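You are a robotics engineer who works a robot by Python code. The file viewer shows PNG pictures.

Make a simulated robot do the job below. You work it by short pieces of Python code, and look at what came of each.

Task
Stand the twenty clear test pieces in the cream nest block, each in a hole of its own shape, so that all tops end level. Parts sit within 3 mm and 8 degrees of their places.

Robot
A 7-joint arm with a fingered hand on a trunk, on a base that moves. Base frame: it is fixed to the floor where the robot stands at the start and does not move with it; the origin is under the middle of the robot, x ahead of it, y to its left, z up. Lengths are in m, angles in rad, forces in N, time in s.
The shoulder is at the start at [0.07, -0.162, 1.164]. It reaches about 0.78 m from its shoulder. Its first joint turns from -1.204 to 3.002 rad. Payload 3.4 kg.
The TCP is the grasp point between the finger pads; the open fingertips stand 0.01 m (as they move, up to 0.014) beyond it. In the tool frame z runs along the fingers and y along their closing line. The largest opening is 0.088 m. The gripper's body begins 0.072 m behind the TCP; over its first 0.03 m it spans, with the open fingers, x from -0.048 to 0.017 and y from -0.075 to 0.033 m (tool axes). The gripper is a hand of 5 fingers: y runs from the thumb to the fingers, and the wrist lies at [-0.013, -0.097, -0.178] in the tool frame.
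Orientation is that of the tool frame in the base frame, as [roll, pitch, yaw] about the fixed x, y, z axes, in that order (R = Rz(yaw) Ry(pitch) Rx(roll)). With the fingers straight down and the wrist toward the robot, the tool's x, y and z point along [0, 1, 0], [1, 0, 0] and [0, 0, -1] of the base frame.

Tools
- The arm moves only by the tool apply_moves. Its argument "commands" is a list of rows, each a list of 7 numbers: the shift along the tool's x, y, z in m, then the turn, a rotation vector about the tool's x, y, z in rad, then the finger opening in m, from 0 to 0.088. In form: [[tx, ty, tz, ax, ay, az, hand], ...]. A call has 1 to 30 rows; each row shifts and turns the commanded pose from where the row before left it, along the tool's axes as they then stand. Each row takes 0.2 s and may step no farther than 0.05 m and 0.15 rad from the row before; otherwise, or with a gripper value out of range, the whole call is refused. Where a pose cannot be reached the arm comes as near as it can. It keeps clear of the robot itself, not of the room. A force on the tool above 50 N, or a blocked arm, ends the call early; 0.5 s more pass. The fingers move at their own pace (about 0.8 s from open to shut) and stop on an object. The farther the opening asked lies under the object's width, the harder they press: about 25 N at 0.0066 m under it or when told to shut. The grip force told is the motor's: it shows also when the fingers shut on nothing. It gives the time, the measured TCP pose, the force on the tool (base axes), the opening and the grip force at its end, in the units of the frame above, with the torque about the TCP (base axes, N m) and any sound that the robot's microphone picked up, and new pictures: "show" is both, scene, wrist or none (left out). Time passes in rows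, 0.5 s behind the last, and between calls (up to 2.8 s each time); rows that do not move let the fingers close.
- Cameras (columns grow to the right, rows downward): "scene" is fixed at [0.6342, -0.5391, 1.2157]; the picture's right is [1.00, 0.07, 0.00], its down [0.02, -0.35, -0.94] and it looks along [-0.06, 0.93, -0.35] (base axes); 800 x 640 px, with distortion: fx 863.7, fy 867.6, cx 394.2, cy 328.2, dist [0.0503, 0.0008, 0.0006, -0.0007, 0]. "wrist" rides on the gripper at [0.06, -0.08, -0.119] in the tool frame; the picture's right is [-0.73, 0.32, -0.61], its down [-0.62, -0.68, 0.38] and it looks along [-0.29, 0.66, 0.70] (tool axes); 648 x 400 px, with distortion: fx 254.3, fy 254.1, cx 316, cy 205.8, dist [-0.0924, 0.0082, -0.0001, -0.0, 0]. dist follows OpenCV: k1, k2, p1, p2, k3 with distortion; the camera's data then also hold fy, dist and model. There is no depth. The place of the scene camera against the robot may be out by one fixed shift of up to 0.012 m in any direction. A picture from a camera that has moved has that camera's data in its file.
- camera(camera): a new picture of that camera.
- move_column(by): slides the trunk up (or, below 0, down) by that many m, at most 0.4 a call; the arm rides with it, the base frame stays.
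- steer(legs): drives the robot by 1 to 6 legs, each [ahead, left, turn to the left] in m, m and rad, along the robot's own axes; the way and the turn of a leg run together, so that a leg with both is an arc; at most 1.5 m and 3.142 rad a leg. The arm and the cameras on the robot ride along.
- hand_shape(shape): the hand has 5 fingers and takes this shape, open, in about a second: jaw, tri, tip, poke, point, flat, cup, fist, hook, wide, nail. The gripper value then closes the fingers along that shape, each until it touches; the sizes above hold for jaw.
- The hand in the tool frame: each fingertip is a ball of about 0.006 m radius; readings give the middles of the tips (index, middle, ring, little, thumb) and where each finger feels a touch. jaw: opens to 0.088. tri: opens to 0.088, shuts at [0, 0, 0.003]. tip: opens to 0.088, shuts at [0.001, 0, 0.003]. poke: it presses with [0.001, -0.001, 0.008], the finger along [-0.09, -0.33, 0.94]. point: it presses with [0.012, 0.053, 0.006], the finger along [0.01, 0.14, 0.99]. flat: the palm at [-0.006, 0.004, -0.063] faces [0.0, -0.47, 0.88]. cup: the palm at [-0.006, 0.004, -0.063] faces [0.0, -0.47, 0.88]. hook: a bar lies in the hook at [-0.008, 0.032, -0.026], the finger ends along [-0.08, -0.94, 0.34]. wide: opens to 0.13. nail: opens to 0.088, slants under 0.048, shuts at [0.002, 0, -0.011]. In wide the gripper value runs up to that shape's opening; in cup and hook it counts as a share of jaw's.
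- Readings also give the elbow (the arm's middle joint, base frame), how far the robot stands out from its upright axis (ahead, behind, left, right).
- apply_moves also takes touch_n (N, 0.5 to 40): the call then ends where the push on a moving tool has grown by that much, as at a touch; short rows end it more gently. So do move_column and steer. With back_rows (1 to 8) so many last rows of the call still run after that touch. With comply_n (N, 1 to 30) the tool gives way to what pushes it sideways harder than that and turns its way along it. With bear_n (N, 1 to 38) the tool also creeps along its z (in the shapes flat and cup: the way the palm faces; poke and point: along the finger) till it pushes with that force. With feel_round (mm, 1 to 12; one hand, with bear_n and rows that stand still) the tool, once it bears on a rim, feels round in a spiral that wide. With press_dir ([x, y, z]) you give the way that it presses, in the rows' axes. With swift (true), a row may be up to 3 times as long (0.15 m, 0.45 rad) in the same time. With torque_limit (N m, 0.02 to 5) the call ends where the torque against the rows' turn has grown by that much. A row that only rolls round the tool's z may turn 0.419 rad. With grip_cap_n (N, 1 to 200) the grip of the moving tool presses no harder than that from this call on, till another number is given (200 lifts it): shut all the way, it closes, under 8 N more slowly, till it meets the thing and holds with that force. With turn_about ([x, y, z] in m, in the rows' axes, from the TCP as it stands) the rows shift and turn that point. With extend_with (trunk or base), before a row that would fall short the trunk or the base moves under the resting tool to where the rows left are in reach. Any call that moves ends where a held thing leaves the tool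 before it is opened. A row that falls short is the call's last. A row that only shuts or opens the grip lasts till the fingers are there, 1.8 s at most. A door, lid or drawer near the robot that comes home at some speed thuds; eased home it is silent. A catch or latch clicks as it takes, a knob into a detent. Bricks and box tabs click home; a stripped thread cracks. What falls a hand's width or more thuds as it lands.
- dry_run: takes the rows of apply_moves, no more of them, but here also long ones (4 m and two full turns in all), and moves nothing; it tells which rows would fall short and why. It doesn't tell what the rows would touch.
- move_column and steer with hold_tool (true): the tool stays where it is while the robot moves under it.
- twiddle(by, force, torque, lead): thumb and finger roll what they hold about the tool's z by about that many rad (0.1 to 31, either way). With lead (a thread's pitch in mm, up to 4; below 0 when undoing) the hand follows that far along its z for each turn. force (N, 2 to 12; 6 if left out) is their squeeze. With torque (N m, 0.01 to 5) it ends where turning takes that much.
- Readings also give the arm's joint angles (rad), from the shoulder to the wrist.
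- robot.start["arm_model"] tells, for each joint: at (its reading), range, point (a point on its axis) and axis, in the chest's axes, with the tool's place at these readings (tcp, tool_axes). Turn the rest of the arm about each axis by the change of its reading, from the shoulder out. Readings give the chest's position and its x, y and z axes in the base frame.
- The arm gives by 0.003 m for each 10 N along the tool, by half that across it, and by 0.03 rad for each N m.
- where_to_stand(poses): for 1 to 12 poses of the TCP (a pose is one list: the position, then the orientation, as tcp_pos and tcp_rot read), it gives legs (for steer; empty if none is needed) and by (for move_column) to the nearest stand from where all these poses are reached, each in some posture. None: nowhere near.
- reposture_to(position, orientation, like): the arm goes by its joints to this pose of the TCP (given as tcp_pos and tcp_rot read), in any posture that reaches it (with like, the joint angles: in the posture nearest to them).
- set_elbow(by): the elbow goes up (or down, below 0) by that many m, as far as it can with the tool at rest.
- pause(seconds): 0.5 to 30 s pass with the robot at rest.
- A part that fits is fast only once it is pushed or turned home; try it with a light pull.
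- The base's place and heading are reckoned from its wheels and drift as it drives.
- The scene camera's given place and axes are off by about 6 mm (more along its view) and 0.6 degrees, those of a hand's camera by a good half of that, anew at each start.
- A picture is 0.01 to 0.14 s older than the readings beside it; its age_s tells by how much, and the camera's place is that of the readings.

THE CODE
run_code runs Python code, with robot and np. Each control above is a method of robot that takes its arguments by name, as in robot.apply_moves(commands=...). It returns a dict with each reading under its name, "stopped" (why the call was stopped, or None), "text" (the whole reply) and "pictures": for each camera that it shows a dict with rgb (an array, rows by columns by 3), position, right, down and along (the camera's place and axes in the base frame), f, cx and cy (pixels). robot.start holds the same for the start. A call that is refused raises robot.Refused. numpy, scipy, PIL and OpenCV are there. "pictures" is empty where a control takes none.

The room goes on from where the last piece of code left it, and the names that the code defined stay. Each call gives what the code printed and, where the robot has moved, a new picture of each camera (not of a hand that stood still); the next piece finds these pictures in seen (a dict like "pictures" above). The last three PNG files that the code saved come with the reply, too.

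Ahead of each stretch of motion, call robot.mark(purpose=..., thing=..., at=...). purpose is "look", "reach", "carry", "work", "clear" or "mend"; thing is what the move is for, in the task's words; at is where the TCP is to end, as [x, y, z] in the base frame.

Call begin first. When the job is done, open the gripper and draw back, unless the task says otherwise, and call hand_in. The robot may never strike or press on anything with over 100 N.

Request:
begin()

```text
The code runs in /workdir/runs/start0.
clock: 0.0
tcp_pos: [0.4563, 0.0114, 1.1051]
tcp_rot: [-3.14, -0.002, 1.572]
contact_force: [1.2, 0.1, -0.1]
moment: [0.01, 0.02, -0.02]
opening: 0.0875
grasp_force: 0.1
shape: jaw
fingertips: [[0.0048, 0.0487, 0.0026], [-0.0081, 0.0501, 0.0035], [-0.0229, 0.0492, 0.0002], [-0.0354, 0.0478, -0.0151], [0.0006, -0.0504, 0.0018]]
joint angles: [2.409, 0.309, -2.084, 2.028, 1.541, -1.086, 1.679]
elbow: [0.2797, -0.2298, 1.3812]
trunk travel left (down, up): [-0.65, 0.29]
robot x, y, heading: [0.0001, 0.0006, -0.004]
stands out: [0.521, 0.261, 0.261, 0.298]
chest position: [0.0005, -0.0011, 1.1636]
chest axes: [[1.0, 0.0, -0.0007], [0.0, 1.0, 0.001], [0.0007, -0.001, 1.0]]
at 0 s; pictures: scene, wrist
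```

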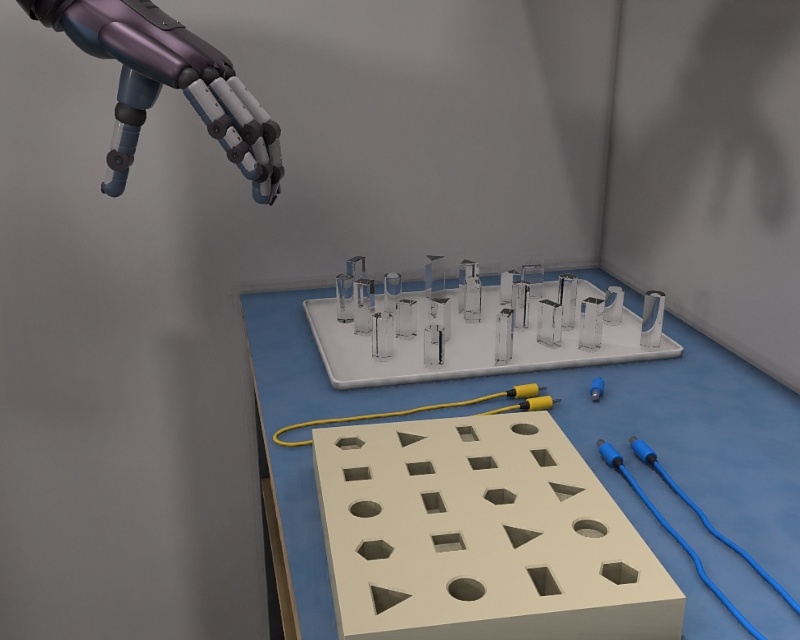

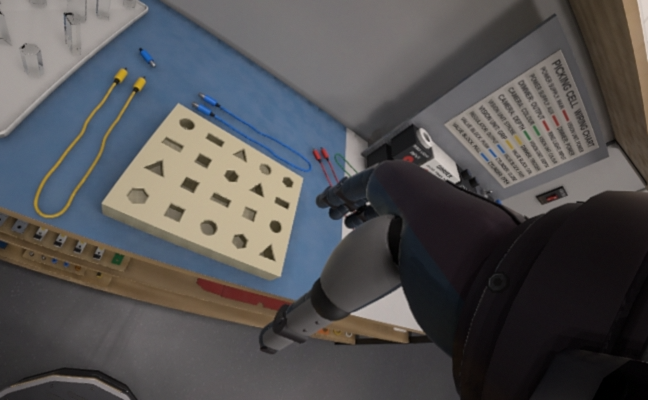

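```python
import cv2, json
from PIL import Image
s=robot.start
print(s.keys())
for k,v in s.items():
    if k not in('pictures',): print(k,v)
for c,p in s['pictures'].items():
    print(c,{k:v for k,v in p.items() if k!='rgb'})
im=s['pictures']['scene']['rgb']
Image.fromarray(im[230:400,290:700]).resize((1640,680),Image.BICUBIC).save('a.png')
Image.fromarray(im[400:640,290:700]).resize((1640,960),Image.BICUBIC).save('b.png')
Image.fromarray(s['pictures']['wrist']['rgb']).resize((1620,1000),Image.BICUBIC).save('c.png')
import os; print(os.listdir('.'))
```

```text
dict_keys(['stopped', 'text', 'clock', 'tcp_pos', 'tcp_rot', 'contact_force', 'moment', 'opening', 'grasp_force', 'shape', 'fingertips', 'joint angles', 'elbow', 'trunk travel left (down, up)', 'robot x, y, heading', 'stands out', 'chest position', 'chest axes', 'pictures', 'arm_model'])
stopped None
text clock: 0.0
tcp_pos: [0.4563, 0.0114, 1.1051]
tcp_rot: [-3.14, -0.002, 1.572]
contact_force: [1.2, 0.1, -0.1]
moment: [0.01, 0.02, -0.02]
opening: 0.0875
grasp_force: 0.1
shape: jaw
fingertips: [[0.0048, 0.0487, 0.0026], [-0.0081, 0.0501, 0.0035], [-0.0229, 0.0492, 0.0002], [-0.0354, 0.0478, -0.0151], [0.0006, -0.0504, 0.0018]]
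joint angles: [2.409, 0.309, -2.084, 2.028, 1.541, -1.086, 1.679]
elbow: [0.2797, -0.2298, 1.3812]
trunk travel left (down, up): [-0.65, 0.29]
robot x, y, heading: [0.0001, 0.0006, -0.004]
stands out: [0.521, 0.261, 0.261, 0.298]
chest position: [0.0005, -0.0011, 1.1636]
chest axes: [[1.0, 0.0, -0.0007], [0.0, 1.0, 0.001], [0.0007, -0.001, 1.0]]
clock 0.0
tcp_pos [0.4563, 0.0114, 1.1051]
tcp_rot [-3.14, -0.002, 1.572]
contact_force [1.2, 0.1, -0.1]
moment [0.01, 0.02, -0.02]
opening 0.0875
grasp_force 0.1
shape jaw
fingertips [[0.0048, 0.0487, 0.0026], [-0.0081, 0.0501, 0.0035], [-0.0229, 0.0492, 0.0002], [-0.0354, 0.0478, -0.0151], [0.0006, -0.0504, 0.0018]]
joint angles [2.409, 0.309, -2.084, 2.028, 1.541, -1.086, 1.679]
elbow [0.2797, -0.2298, 1.3812]
trunk travel left (down, up) [-0.65, 0.29]
robot x, y, heading [0.0001, 0.0006, -0.004]
stands out [0.521, 0.261, 0.261, 0.298]
chest position [0.0005, -0.0011, 1.1636]
chest axes [[1.0, 0.0, -0.0007], [0.0, 1.0, 0.001], [0.0007, -0.001, 1.0]]
arm_model {'at': [2.40908, 0.30805, -2.0834, 2.02737, 1.54078, -1.08472, 1.67901], 'range': [[-1.15192, 2.96706], [-0.40143, 2.56563], [-2.56563, 2.56563], [0.03491, 2.51327], [-2.86234, 2.86234], [-1.41372, 1.41372], [-3.00197, 3.00197]], 'point': [[0.0692, -0.094, 0.0001], [0.0692, -0.1605, 0.0002], [0.1282, -0.1886, 0.0659], [0.2814, -0.2303, 0.2155], [0.3216, -0.1542, 0.196], [0.3581, 0.0018, 0.1195], [0.3912, 0.0017, 0.0756]], 'axis': [[0.0, -1.0, 0.001], [0.7439, -0.0006, -0.6683], [0.6368, -0.3025, 0.7092], [-0.5489, 0.4681, 0.6926], [0.2052, 0.8786, -0.4312], [0.7935, 0.1085, 0.5988], [0.6024, -0.0007, -0.7982]], 'slides': [False, False, False, False, False, False, False], 'tcp': [0.4551, 0.0142, -0.0583], 'tool_axes': [[0.0001, 1.0, -0.0008], [1.0, -0.0001, 0.0008], [0.0008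, -0.0008, -1.0]]}
scene {'position': array([ 0.6342, -0.5391,  1.2157]), 'right': array([0.9978, 0.066 , 0.    ]), 'down': array([ 0.0234, -0.3532, -0.9353]), 'along': array([-0.0618,  0.9332, -0.3539]), 'f': 863.7, 'cx': 394.2, 'cy': 328.2, 'fy': 867.6, 'dist': array([ 0.0503,  0.0008,  0.0006, -0.0007,  0.    ]), 'model': 'radial', 'age_s': 0.043}
wrist {'position': array([0.3774, 0.0738, 1.2229]), 'right': array([ 0.3221, -0.7285,  0.6047]), 'down': array([-0.6823, -0.6213, -0.3851]), 'along': array([ 0.6564, -0.2886, -0.6971]), 'f': 254.3, 'cx': 316.0, 'cy': 205.8, 'fy': 254.1, 'dist': array([-0.0924,  0.0082, -0.0001, -0.    ,  0.    ]), 'model': 'radial', 'age_s': 0.034}
['now.json', '.link', '.new', 'a.png', '.mark', 'c.png', '.shown', 'printed.txt', 'pics', 'b.png']
at 0 s; pictures: a.png, b.png, c.png
```

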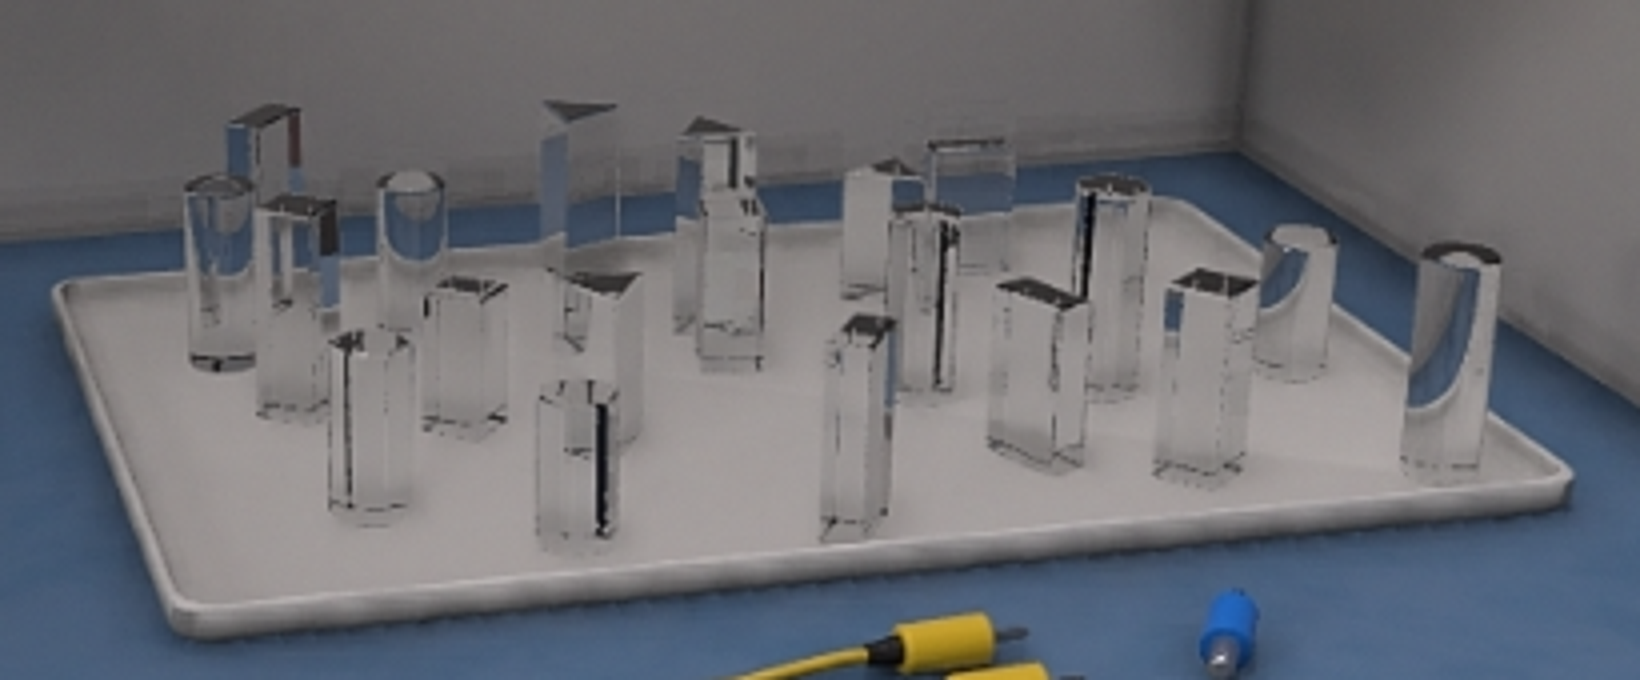

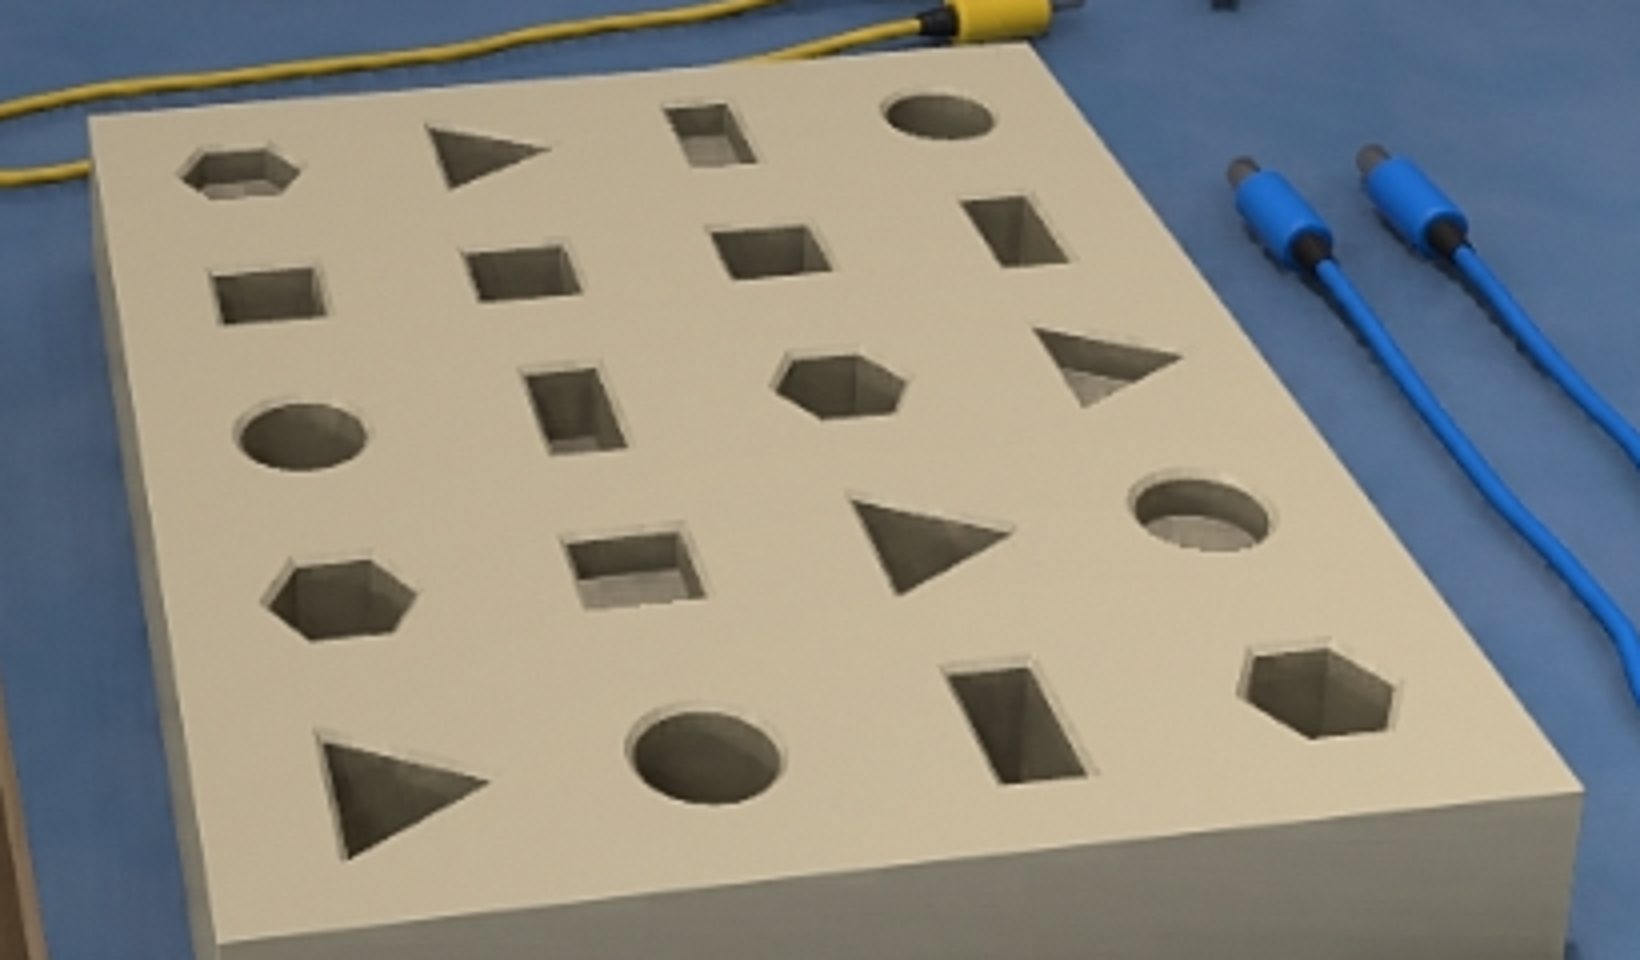

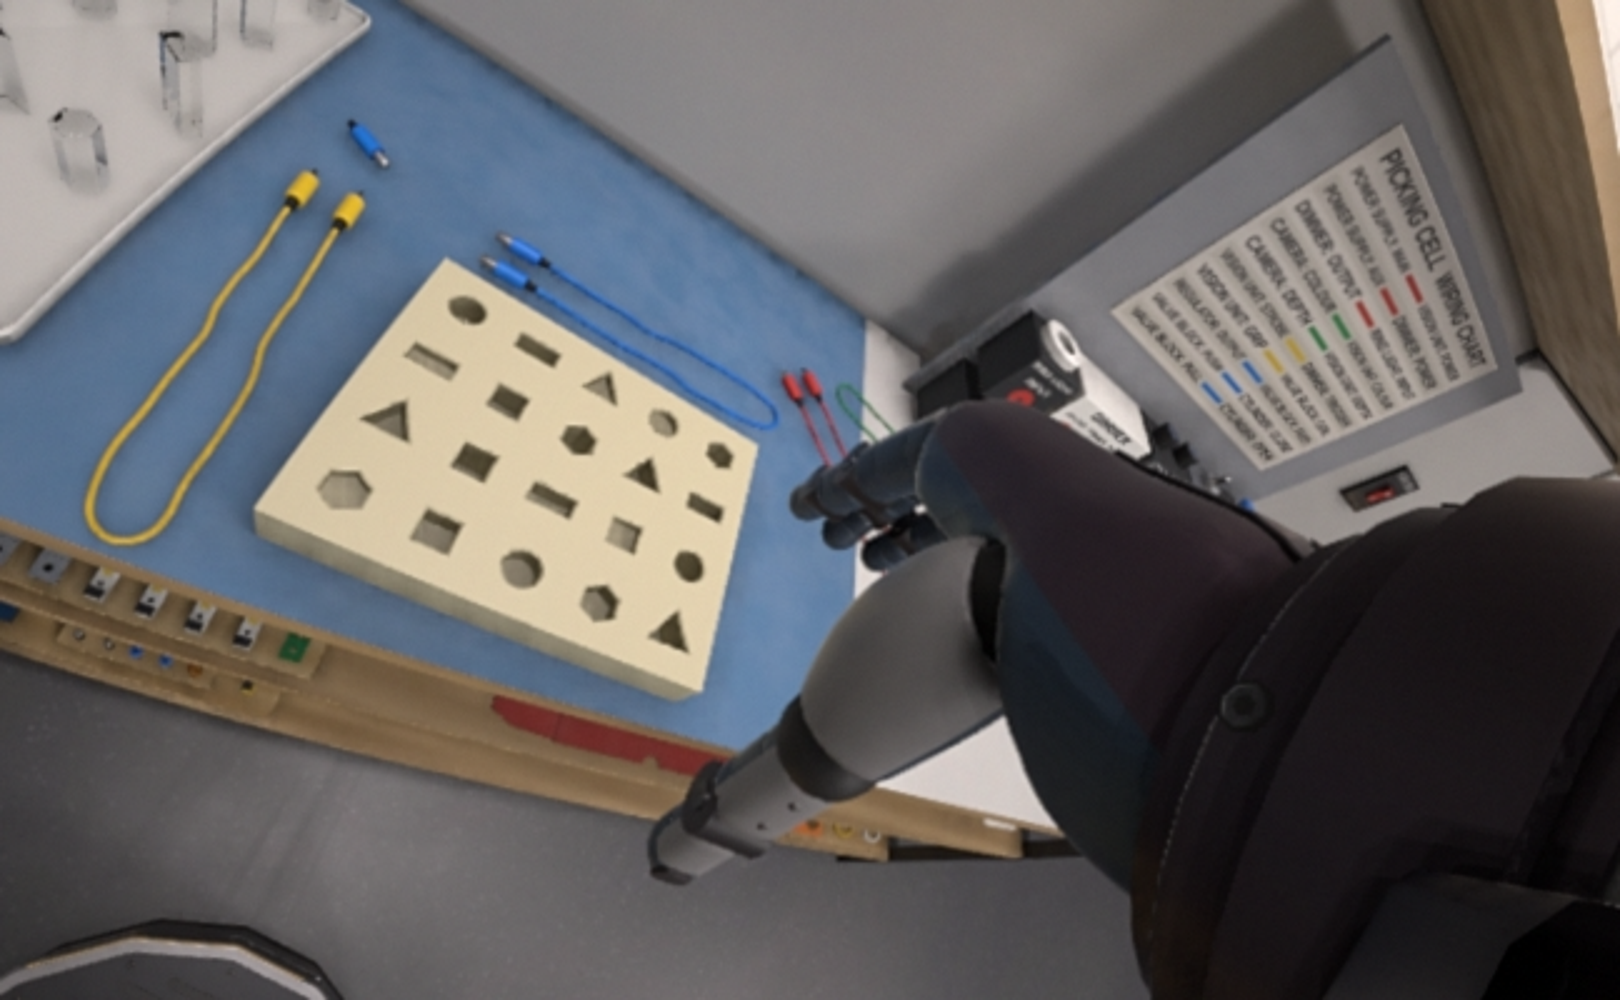

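```python
import time
from scipy.spatial.transform import Rotation as Rot
from scipy.optimize import least_squares
def avg(cam,n=8):
    ims=[]
    for i in range(n):
        r=robot.camera(camera=cam)
        p=r['pictures'][cam]; ims.append(p['rgb'].astype(np.float32))
    p=dict(p); p['rgb']=np.mean(ims,0); p['std']=np.std(ims,0).mean()
    return p,r
t=time.time()
S0,r=avg('scene',12); print(time.time()-t,S0['std']); print(r['text'])
W0,r=avg('wrist',8); print(W0['std'],{k:v for k,v in W0.items() if k!='rgb'})
def crop(p,x0,y0,x1,y1,sc,fn,gain=1.0,off=0,grid=0,draw=None):
    im=p['rgb'] if isinstance(p,dict) else p
    im=np.clip((im.astype(np.float32)-off)*gain,0,255)
    M=np.array([[sc,0,-x0*sc],[0,sc,-y0*sc]],float)
    o=cv2.warpAffine(im,M,(int((x1-x0)*sc),int((y1-y0)*sc)),flags=cv2.INTER_CUBIC)
    o=np.ascontiguousarray(np.clip(o,0,255).astype(np.uint8))
    if grid:
        for x in range(int(np.ceil(x0/grid))*grid,int(x1),grid):
            X=int((x-x0)*sc); cv2.line(o,(X,0),(X,8),(255,255,0),1); cv2.putText(o,str(x),(X+2,20),0,0.4,(255,255,0),1)
        for y in range(int(np.ceil(y0/grid))*grid,int(y1),grid):
            Y=int((y-y0)*sc); cv2.line(o,(0,Y),(8,Y),(255,255,0),1); cv2.putText(o,str(y),(10,Y+4),0,0.4,(255,255,0),1)
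    if draw:
        for pts,col,closed in draw:
            q=((np.array(pts)-[x0,y0])*sc*16).astype(np.int32)
            if len(q)==1: cv2.circle(o,tuple(int(v) for v in q[0]),40,col,1,cv2.LINE_AA,4)
            else: cv2.polylines(o,[q],closed,col,1,cv2.LINE_AA,4)
    if fn: Image.fromarray(o).save(fn)
    return o
crop(S0,325,245,505,375,9,'a.png',1.8,40,10)
crop(S0,490,245,680,375,9,'b.png',1.8,40,10)
```

```text
12.933421611785889 0.72700894
taken
2.8692245 {'position': array([0.3774, 0.0738, 1.2229]), 'right': array([ 0.3221, -0.7285,  0.6047]), 'down': array([-0.6823, -0.6213, -0.3851]), 'along': array([ 0.6564, -0.2886, -0.6971]), 'f': 254.3, 'cx': 316.0, 'cy': 205.8, 'fy': 254.1, 'dist': array([-0.0924,  0.0082, -0.0001, -0.    ,  0.    ]), 'model': 'radial', 'age_s': 0.034, 'std': np.float32(2.8692245)}
at 0 s; pictures: a.png, b.png
```

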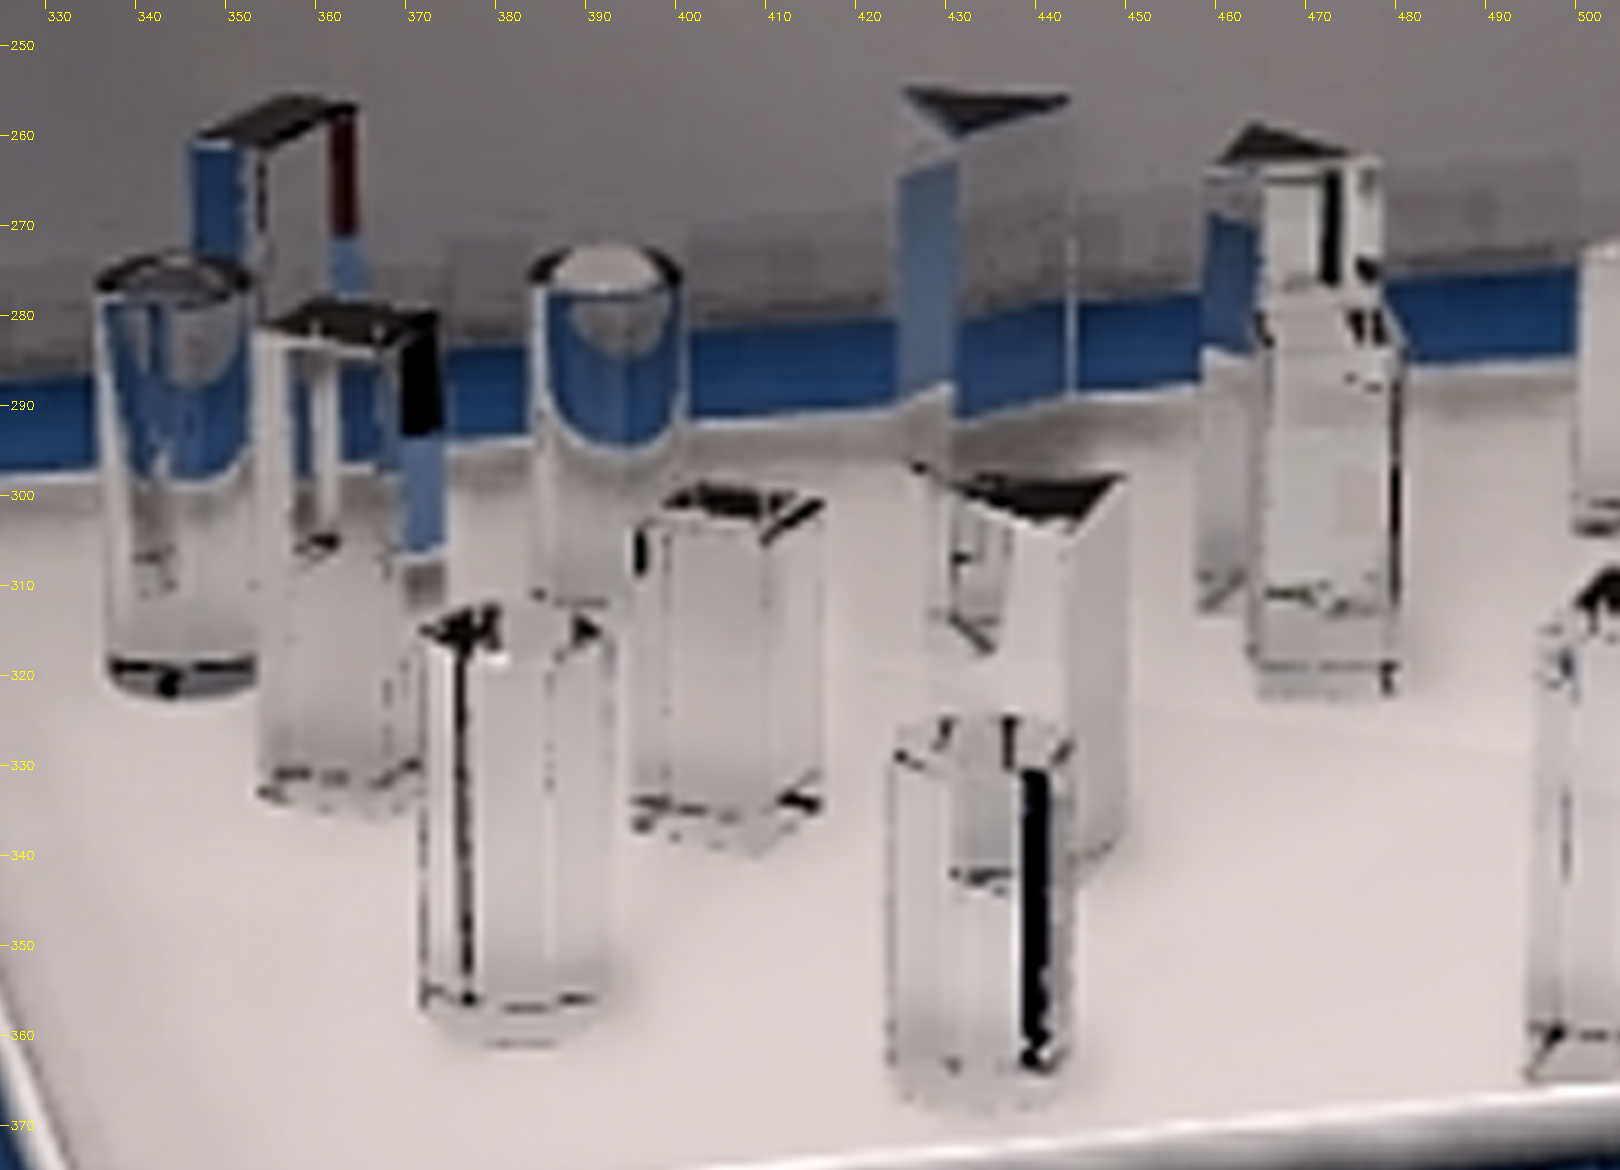

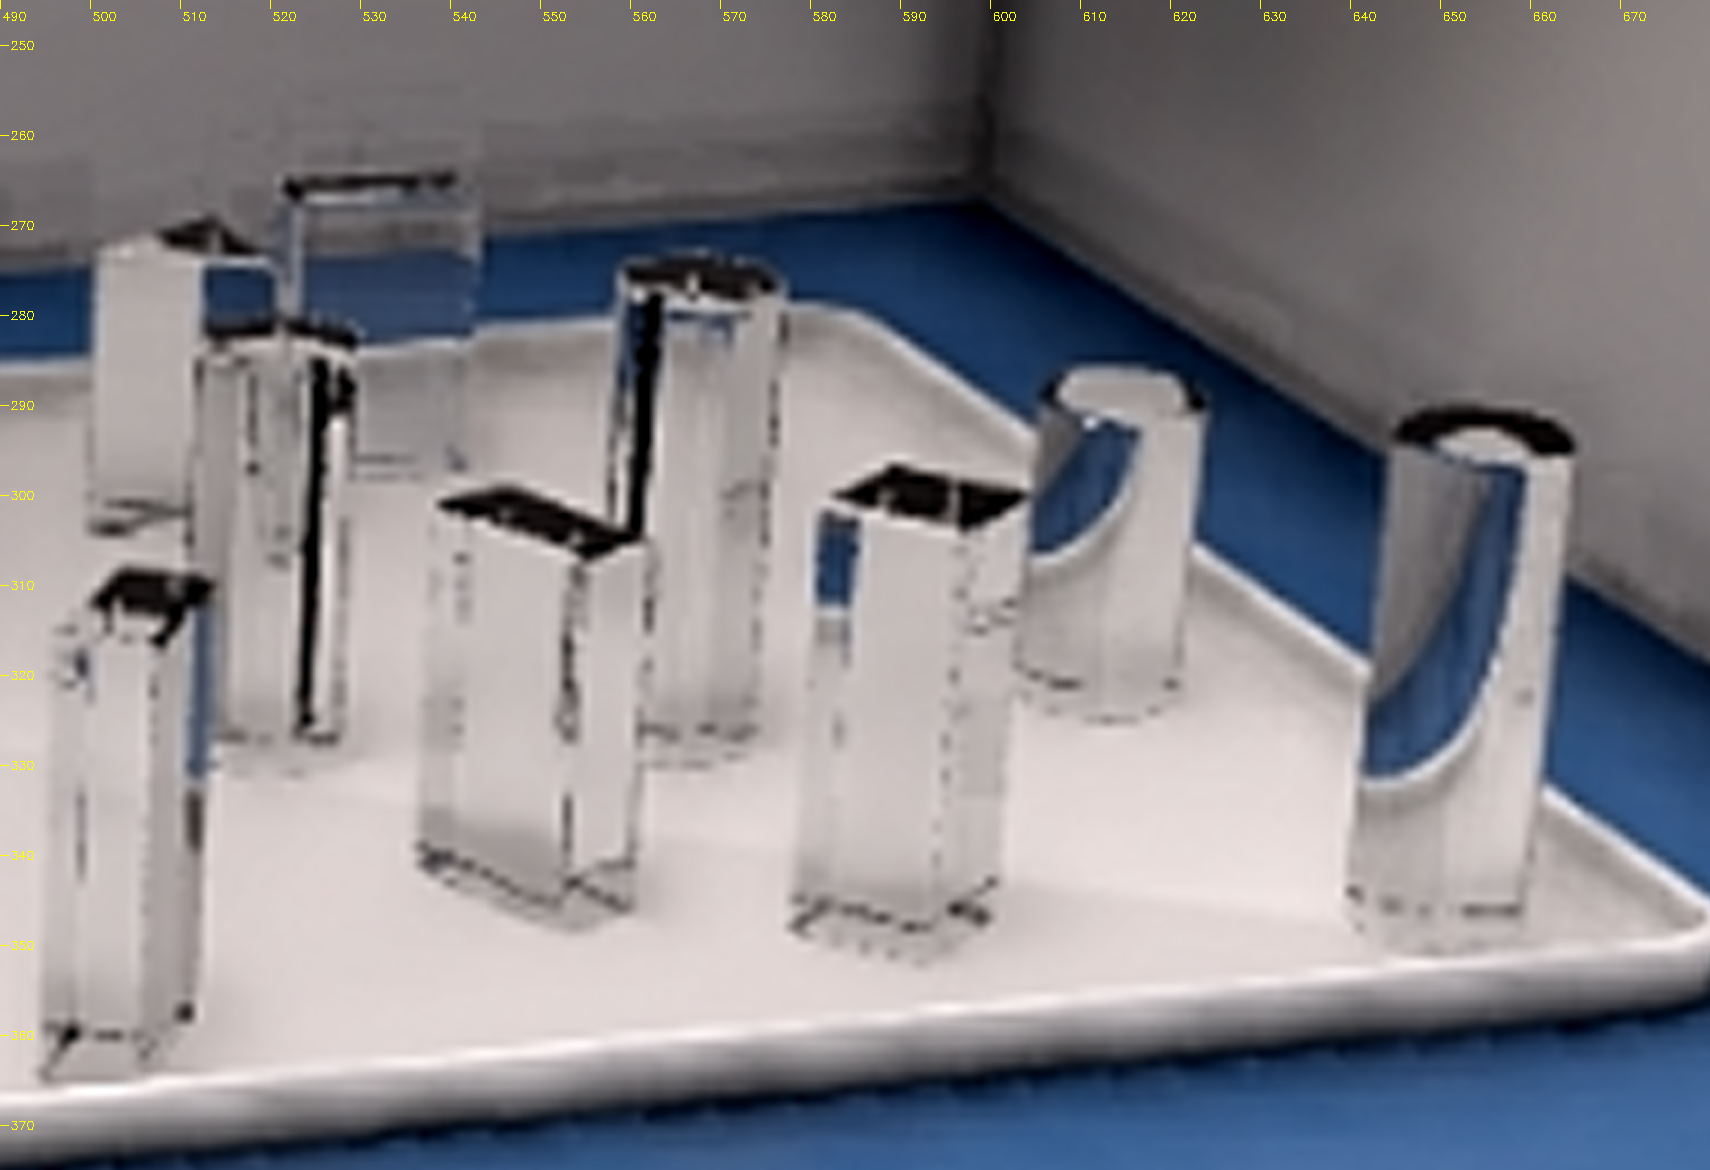

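```python
def camR(p): 
    R=np.array([p['right'],p['down'],p['along']],float); U,_,V=np.linalg.svd(R); return U@V
def proj(p,X):
    X=np.atleast_2d(X); c=(X-p['position'])@camR(p).T
    x=c[:,0]/c[:,2]; y=c[:,1]/c[:,2]; k1,k2,p1,p2,k3=p['dist']; r2=x*x+y*y
    d=1+k1*r2+k2*r2*r2
    xd=x*d+2*p1*x*y+p2*(r2+2*x*x); yd=y*d+p1*(r2+2*y*y)+2*p2*x*y
    return np.c_[p['f']*xd+p['cx'],p['fy']*yd+p['cy']]
def ray(p,uv):
    uv=np.atleast_2d(np.array(uv,float))
    K=np.array([[p['f'],0,p['cx']],[0,p['fy'],p['cy']],[0,0,1]])
    n=cv2.undistortPointsIter(uv.reshape(-1,1,2),K,np.array(p['dist'],float),None,None,(3,100,1e-10)).reshape(-1,2)
    d=np.c_[n,np.ones(len(n))]@camR(p); return d/np.linalg.norm(d,axis=1)[:,None]
def onz(p,uv,z):
    d=ray(p,uv); t=(z-p['position'][2])/d[:,2]; return p['position']+d*t[:,None]
def tri(obs):
    A=np.zeros((3,3));b=np.zeros(3)
    for p,uv in obs:
        d=ray(p,uv)[0]; M=np.eye(3)-np.outer(d,d); A+=M;b+=M@p['position']
    X=np.linalg.solve(A,b)
    return X,[np.round(proj(p,X)[0]-uv,1) for p,uv in obs]
sc=[(290+89/4,400+117/4),(290+1028/4,400+43/4),(290+1582/4,400+791/4),(290+219/4,400+942/4)]
wc=[(255/2.5,510/2.5),(447/2.5,258/2.5),(758/2.5,444/2.5),(703/2.5,690/2.5)]
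for a,b in zip(sc,wc):
    print(tri([(S0,np.array(a)-.4),(W0,np.array(b)-.3)]))
print('tray',tri([(S0,(682,349)),(W0,(148,7))]),tri([(S0,(335,385)),(W0,(2,134))]))
print('plug',tri([(S0,(595,399)),(W0,(154,64.5))]),tri([(S0,(601,442)),(W0,(194.5,104.5))]))
crop(W0,90,90,320,290,7,'a.png',1.3,40,10)
crop(W0,0,0,160,140,8,'b.png',1.8,60,10)
```

```text
(array([0.500791  , 0.19620821, 0.82882583]), [array([-5.6,  2.9]), array([ 1.7, -4.2])])
(array([0.73101259, 0.25237263, 0.82639436]), [array([-4.4,  4.6]), array([ 1.4, -3.1])])
(array([ 0.79835778, -0.03055683,  0.8266486 ]), [array([-5. ,  4.8]), array([ 0.9, -1.9])])
(array([ 0.56839594, -0.08488662,  0.82873094]), [array([-5.1,  2.4]), array([ 0.5, -2. ])])
tray (array([0.92743298, 0.50251898, 0.79510015]), [array([-3.4,  4.8]), array([ 1.3, -3. ])]) (array([0.50097036, 0.3701875 , 0.79603241]), [array([-3.5,  2.2]), array([ 1.4, -3.1])])
plug (array([0.799735  , 0.36441981, 0.78893867]), [array([-2.9,  3.4]), array([ 1. , -2.3])]) (array([0.78557346, 0.24647918, 0.79492693]), [array([-5.3,  5.6]), array([ 1.5, -3.4])])
at 0 s; pictures: a.png, b.png
```

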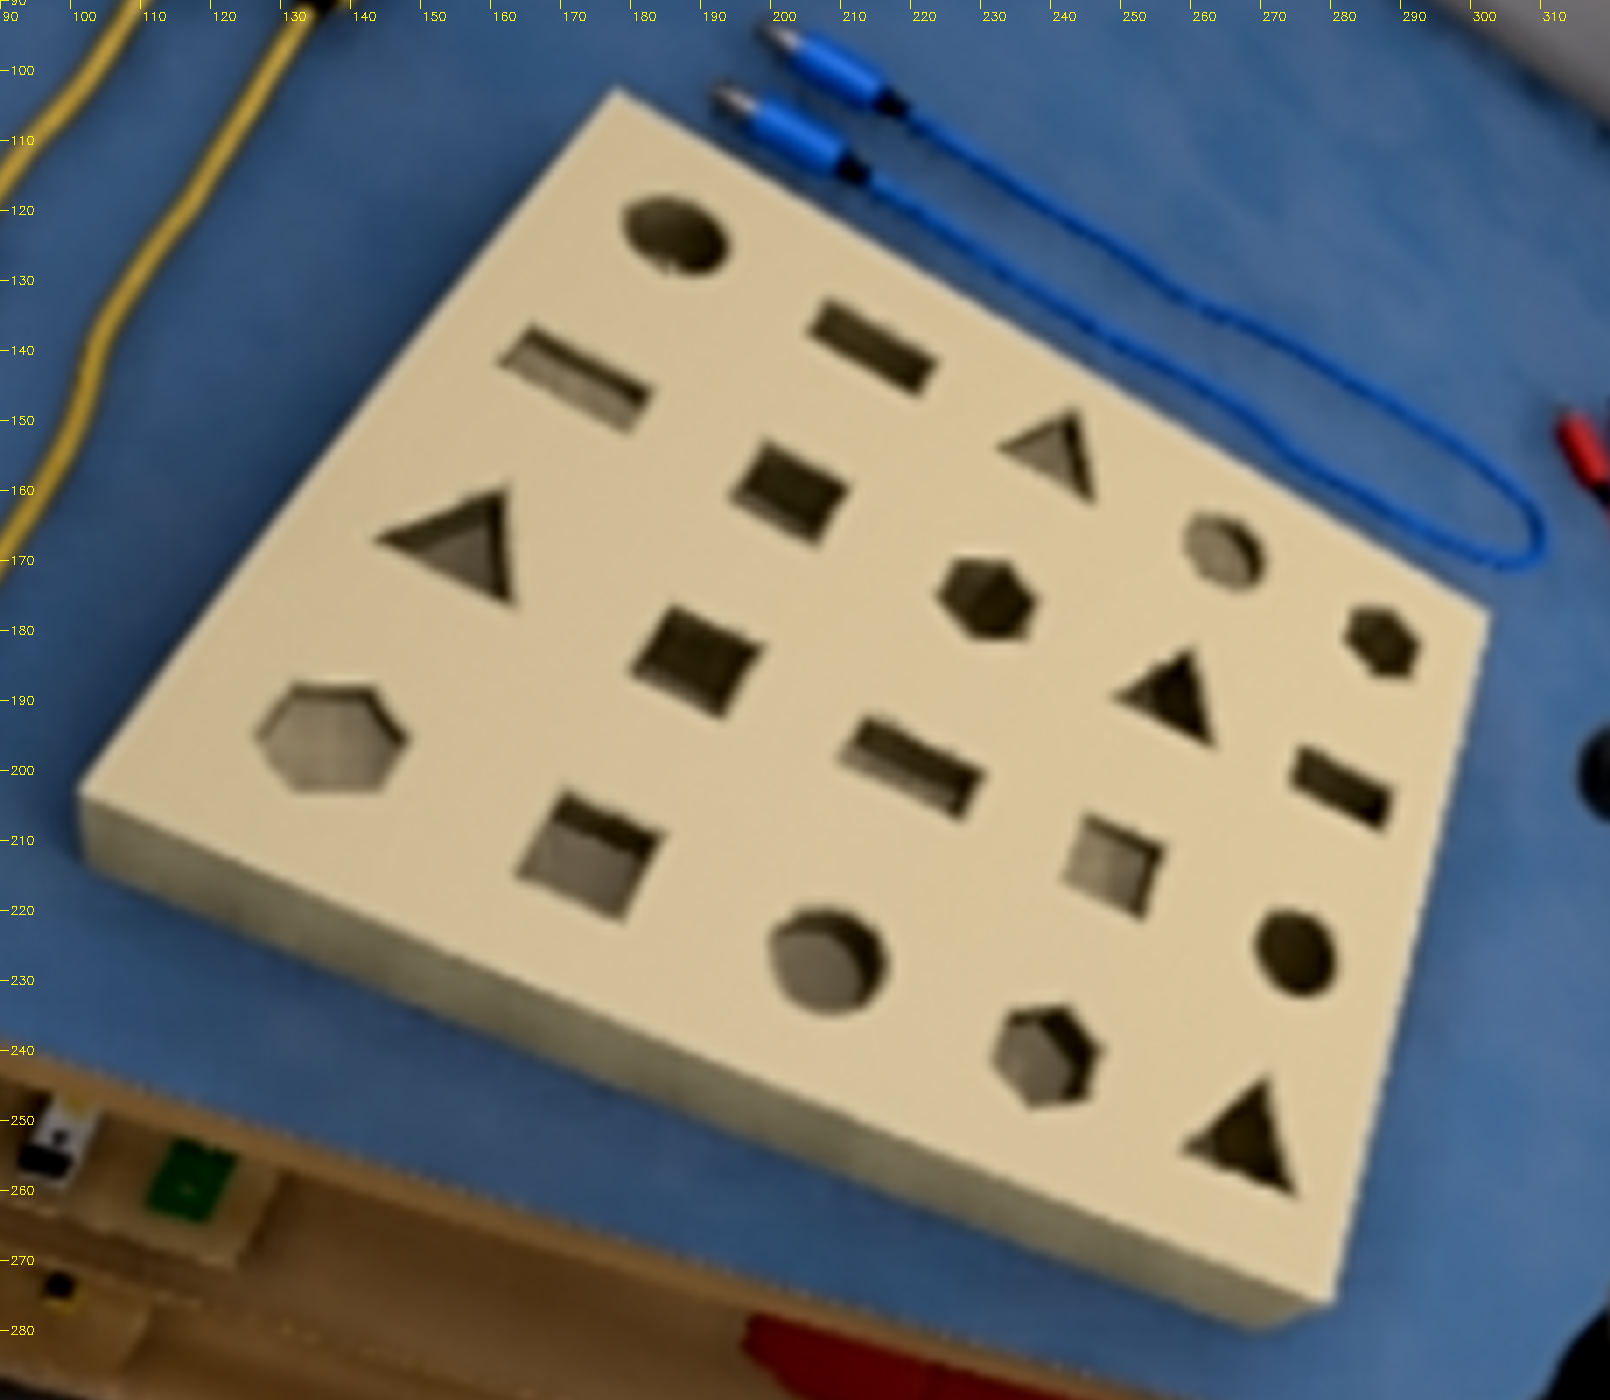

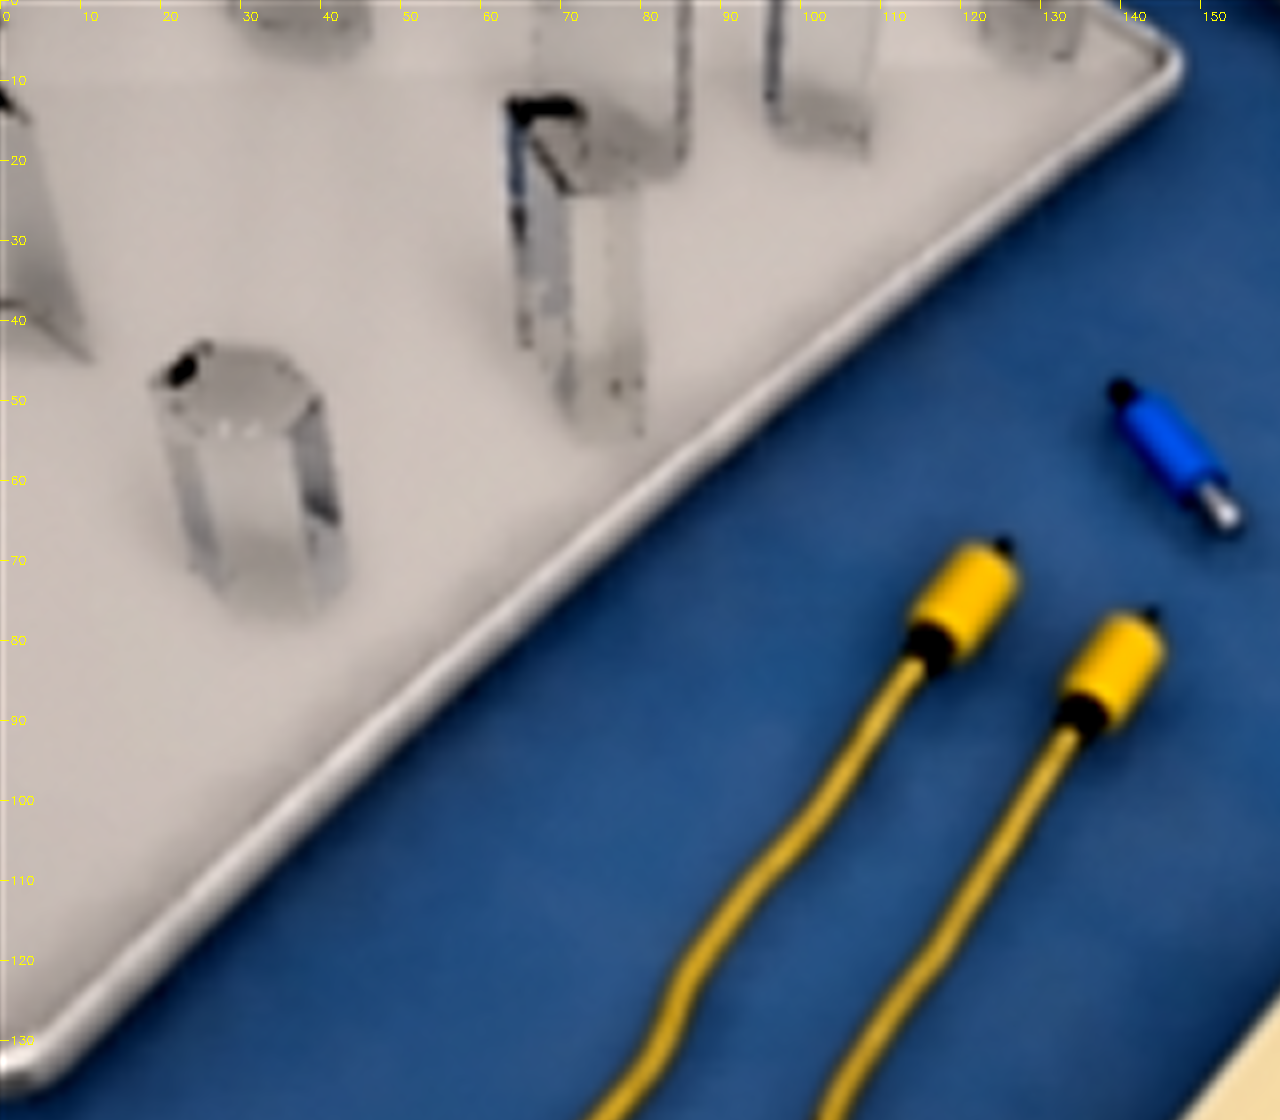

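```python
pp={1:('R',(355.5,258.8),(357,312)),2:('C',(344.2,276),(345.3,319.5)),3:('S',(363.5,281),(364,333)),4:('C',(392.3,274.8),(392.5,312)),5:('S',(406,301.5),(405.5,336.5)),
6:('H',(382.3,314.8),(382,357.5)),7:('H',(434,327.5),(433.7,364.5)),8:('T',(433.5,256.7),(433,313.5)),9:('T',(439.5,299.5),(439,341)),10:('T',(467,261.8),(466,310)),11:('S',(472.5,282),(471.5,319.5)),
12:('R',(505,312),(502.5,361)),13:('T',(511,271.8),(510,304)),14:('H',(520.5,282.5),(519.5,327.5)),15:('R',(532,265.5),(531,297)),16:('R',(549.5,303),(548,343.5)),17:('H',(567.5,276.3),(565.5,327)),18:('S',(592.5,300.3),(589.5,348)),19:('C',(614.7,288.8),(612,322)),20:('C',(655,293.3),(650,347))}
P0={}
for i,(s,t,b) in pp.items():
    B=onz(S0,b,0.789)[0]; d=ray(S0,t)[0]; k=np.linalg.norm((B-S0['position'])[:2])/np.linalg.norm(d[:2]); T=S0['position']+d*k
    P0[i]=(s,T[:2],T[2]-B[2]); print(i,s,np.round(T[:2],3),round((T[2]-B[2])*1000,1))
print('tray',onz(S0,[(335,385),(682,349),(585,279),(303,301)],0.797))
print('table',onz(S0,[(241,294),(599,268),(302,640),(800,392)],0.785))
print('block',onz(S0,np.array(sc)-.4,0.828))
am=robot.start['arm_model']
AX=np.array(am['axis']);AX/=np.linalg.norm(AX,axis=1)[:,None];PT=np.array(am['point']);Q0=np.array(am['at']);RNG=np.array(am['range'])
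def fk(q,full=False):
    R=np.eye(3);t=np.zeros(3);pts=[];axs=[]
    for i in range(7):
        pts.append(R@PT[i]+t);axs.append(R@AX[i])
        Ri=cv2.Rodrigues(AX[i]*(q[i]-Q0[i]))[0]; ti=PT[i]-Ri@PT[i]
        t=R@ti+t;R=R@Ri
    p=R@np.array(am['tcp'])+t; Rt=R@np.array(am['tool_axes']).T
    return (p,Rt,np.array(pts),np.array(axs)) if full else (p,Rt)
print(fk(Q0,True)[2], np.linalg.norm(PT[3]-PT[1]),np.linalg.norm(PT[5]-PT[3]),np.linalg.norm(PT[6]-PT[5]))
print(robot.where_to_stand(poses=[[0.59,-0.045,0.86,-3.1416,0,1.8],[0.76,0,0.86,-3.1416,0,1.8],[0.88,0.52,0.83,-3.1416,0,2.0],[0.5,0.68,0.83,-3.1416,0,2.4],[0.75,0.72,0.83,-3.1416,0,2.4]]))
```

```text
1 R [0.5   0.649] 80.7
2 C [0.487 0.616] 64.9
3 S [0.52  0.565] 74.6
4 C [0.553 0.653] 56.8
5 S [0.578 0.555] 50.1
6 H [0.552 0.48 ] 57.9
7 H [0.617 0.461] 49.5
8 T [0.612 0.65 ] 85.6
9 T [0.623 0.542] 58.6
10 T [0.66  0.668] 73.6
11 S [0.668 0.628] 56.1
12 R [0.705 0.478] 65.7
13 T [0.726 0.7  ] 50.3
14 H [0.732 0.601] 65.5
15 R [0.76  0.735] 50.2
16 R [0.766 0.543] 56.7
17 H [0.796 0.607] 73.6
18 S [0.819 0.53 ] 65.8
19 C [0.866 0.631] 49.2
20 C [0.899 0.539] 73.9
tray [[0.50451268 0.37430235 0.797     ]
 [0.93433885 0.51463378 0.797     ]
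 [0.85244016 0.80717059 0.797     ]
 [0.41780694 0.66984317 0.797     ]]
table [[ 0.30915879  0.73137952  0.785     ]
 [ 0.89132397  0.91053611  0.785     ]
 [ 0.53455304 -0.03770642  0.785     ]
 [ 1.0466337   0.41884143  0.785     ]]
block [[ 0.50500445  0.20400071  0.828     ]
 [ 0.73606022  0.25986453  0.828     ]
 [ 0.80246663 -0.02690454  0.828     ]
 [ 0.57133153 -0.08154429  0.828     ]]
[[ 6.920e-02 -9.400e-02  1.000e-04]
 [ 6.920e-02 -1.605e-01  2.000e-04]
 [ 1.282e-01 -1.886e-01  6.590e-02]
 [ 2.814e-01 -2.303e-01  2.155e-01]
 [ 3.216e-01 -1.542e-01  1.960e-01]
 [ 3.581e-01  1.800e-03  1.195e-01]
 [ 3.912e-01  1.700e-03  7.560e-02]] 0.3102498509266362 0.2626200677785306 0.05498026918813694
{'stopped': None, 'text': 'legs: [[0.15, 0.225, 0.0], [0.0, 0.0, 1.571]]\nby: 0.0', 'legs': [[0.15, 0.225, 0.0], [0.0, 0.0, 1.571]], 'by': 0.0, 'pictures': {}}
at 0 s; pictures: scene, wrist
```

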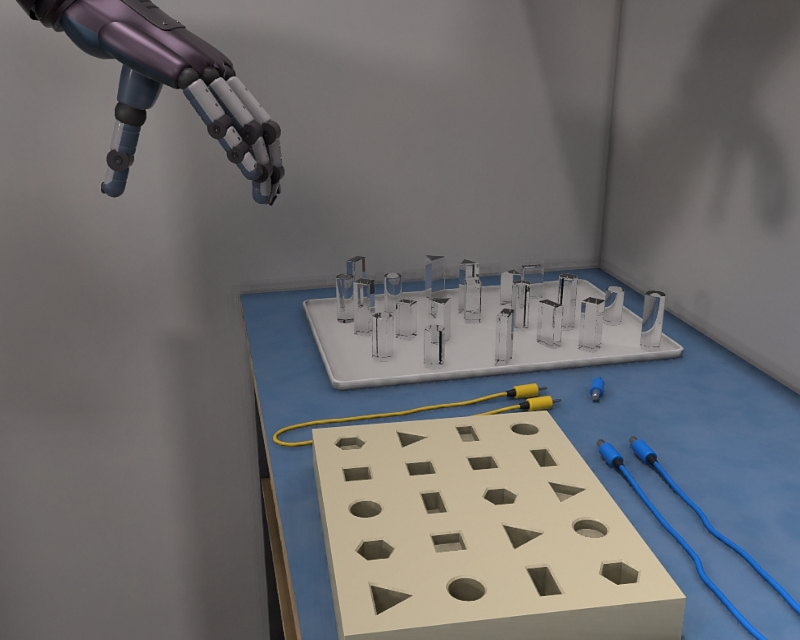

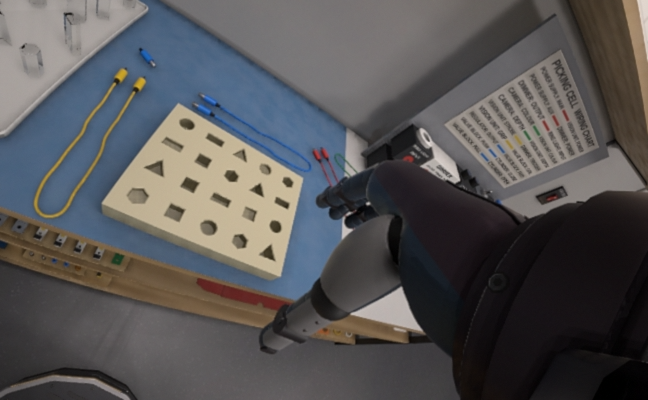

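```python
def Rpsi(psi):
    c,s=np.cos(psi),np.sin(psi)
    return np.array([[-s,c,0],[c,s,0],[0,0,-1.]])
def ik(p,R,q,it=60,marg=0.05):
    q=q.copy()
    for k in range(it):
        pc,Rc,pts,axs=fk(q,True)
        e=np.r_[p-pc,0.3*cv2.Rodrigues(R@Rc.T)[0].ravel()]
        if np.linalg.norm(e)<3e-4: return q,0.
        J=np.vstack([np.cross(axs,pc-pts).T,0.3*axs.T])
        for _ in range(2):
            dq=J.T@np.linalg.solve(J@J.T+1e-4*np.eye(6),e)
            bad=((q+dq<RNG[:,0]+marg)&(dq<0))|((q+dq>RNG[:,1]-marg)&(dq>0))
            if not bad.any(): break
            J[:,bad]=0
        dq*=min(1,0.4/(np.abs(dq).max()+1e-9))
        q=np.clip(q+dq,RNG[:,0]+marg,RNG[:,1]-marg)
    return q,np.linalg.norm(e)
# reach map in the chest frame, about the shoulder
SH=PT[1]
for dz in (-0.31,-0.22):
  for az in (-90,-60,-30,0,30,60):
    line=[]
    for r in (0.35,0.45,0.55,0.6,0.65):
        p=SH+np.array([r*np.cos(np.radians(az)),r*np.sin(np.radians(az)),dz])
        q=Q0.copy(); pc,Rc=fk(q)
        for f in np.linspace(0,1,6)[1:]:
            q,e=ik(pc+(p-pc)*f,Rpsi(np.radians(az*f)),q,20)
        ok=[]
        for sg in (1,-1):
            qq=q.copy();last=None
            for d in range(0,150,10):
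                qq,e=ik(p,Rpsi(np.radians(az+sg*d)),qq,25)
                if e>1e-3: break
                last=sg*d
            ok.append(last)
        line.append((r,ok[1],ok[0]))
    print(dz,az,line)
```

```text
-0.31 -90 [(0.35, -60, 140), (0.45, -130, 130), (0.55, -80, 80), (0.6, -50, 50), (0.65, None, None)]
-0.31 -60 [(0.35, -60, 140), (0.45, -110, 120), (0.55, -80, 60), (0.6, -60, 50), (0.65, -20, 10)]
-0.31 -30 [(0.35, -20, 140), (0.45, -70, 130), (0.55, -80, 80), (0.6, -60, 50), (0.65, -20, 10)]
-0.31 0 [(0.35, -60, 140), (0.45, -90, 130), (0.55, -80, 80), (0.6, -60, 50), (0.65, -20, 10)]
-0.31 30 [(0.35, -60, 140), (0.45, -90, 130), (0.55, -70, 80), (0.6, -50, 50), (0.65, -10, 10)]
-0.31 60 [(0.35, -20, 140), (0.45, -30, 100), (0.55, -10, 40), (0.6, None, None), (0.65, None, None)]
-0.22 -90 [(0.35, None, None), (0.45, -120, 120), (0.55, -90, 80), (0.6, -70, 60), (0.65, -40, 20)]
-0.22 -60 [(0.35, -140, 140), (0.45, -120, 120), (0.55, -80, 80), (0.6, -60, 60), (0.65, -40, 20)]
-0.22 -30 [(0.35, -90, 140), (0.45, -30, 120), (0.55, -60, 80), (0.6, -70, 60), (0.65, -40, 20)]
-0.22 0 [(0.35, -80, 140), (0.45, -80, 120), (0.55, -70, 80), (0.6, -70, 60), (0.65, -40, 20)]
-0.22 30 [(0.35, -110, 140), (0.45, -100, 120), (0.55, -70, 80), (0.6, -60, 60), (0.65, -30, 20)]
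-0.22 60 [(0.35, -30, 140), (0.45, -30, 110), (0.55, 0, 50), (0.6, None, None), (0.65, None, None)]
at 0 s; pictures: none, as the robot has not moved
```

```python
n=np.array([np.cos(np.radians(16.3)),np.sin(np.radians(16.3)),0]);m=np.array([-n[1],n[0],0])
dr=[];dw=[]
for z,col in ((0.785,(255,0,0)),(0.0,(0,255,0)),(0.5,(0,255,255))):
    L=np.array([0.5025*n+t*m+[0,0,z] for t in np.linspace(-0.3,0.62,30)])
    dr.append((proj(S0,L),col,False)); dw.append((proj(W0,L[:22]),col,False))
L=np.array([[0.261*np.cos(a),0.261*np.sin(a),0.2] for a in np.linspace(-0.8,0.8,20)]); dw.append((proj(W0,L),(255,255,0),False))
crop(S0,100,250,420,640,3,'a.png',1.6,0,20,dr)
crop(W0,0,180,460,400,3.5,'b.png',1.6,0,20,dw)
print(onz(W0,[(0,207),(100,238),(290,299)],0.785)@n)
```

```text
[0.48936884 0.49695763 0.49432782]
at 0 s; pictures: a.png, b.png
```

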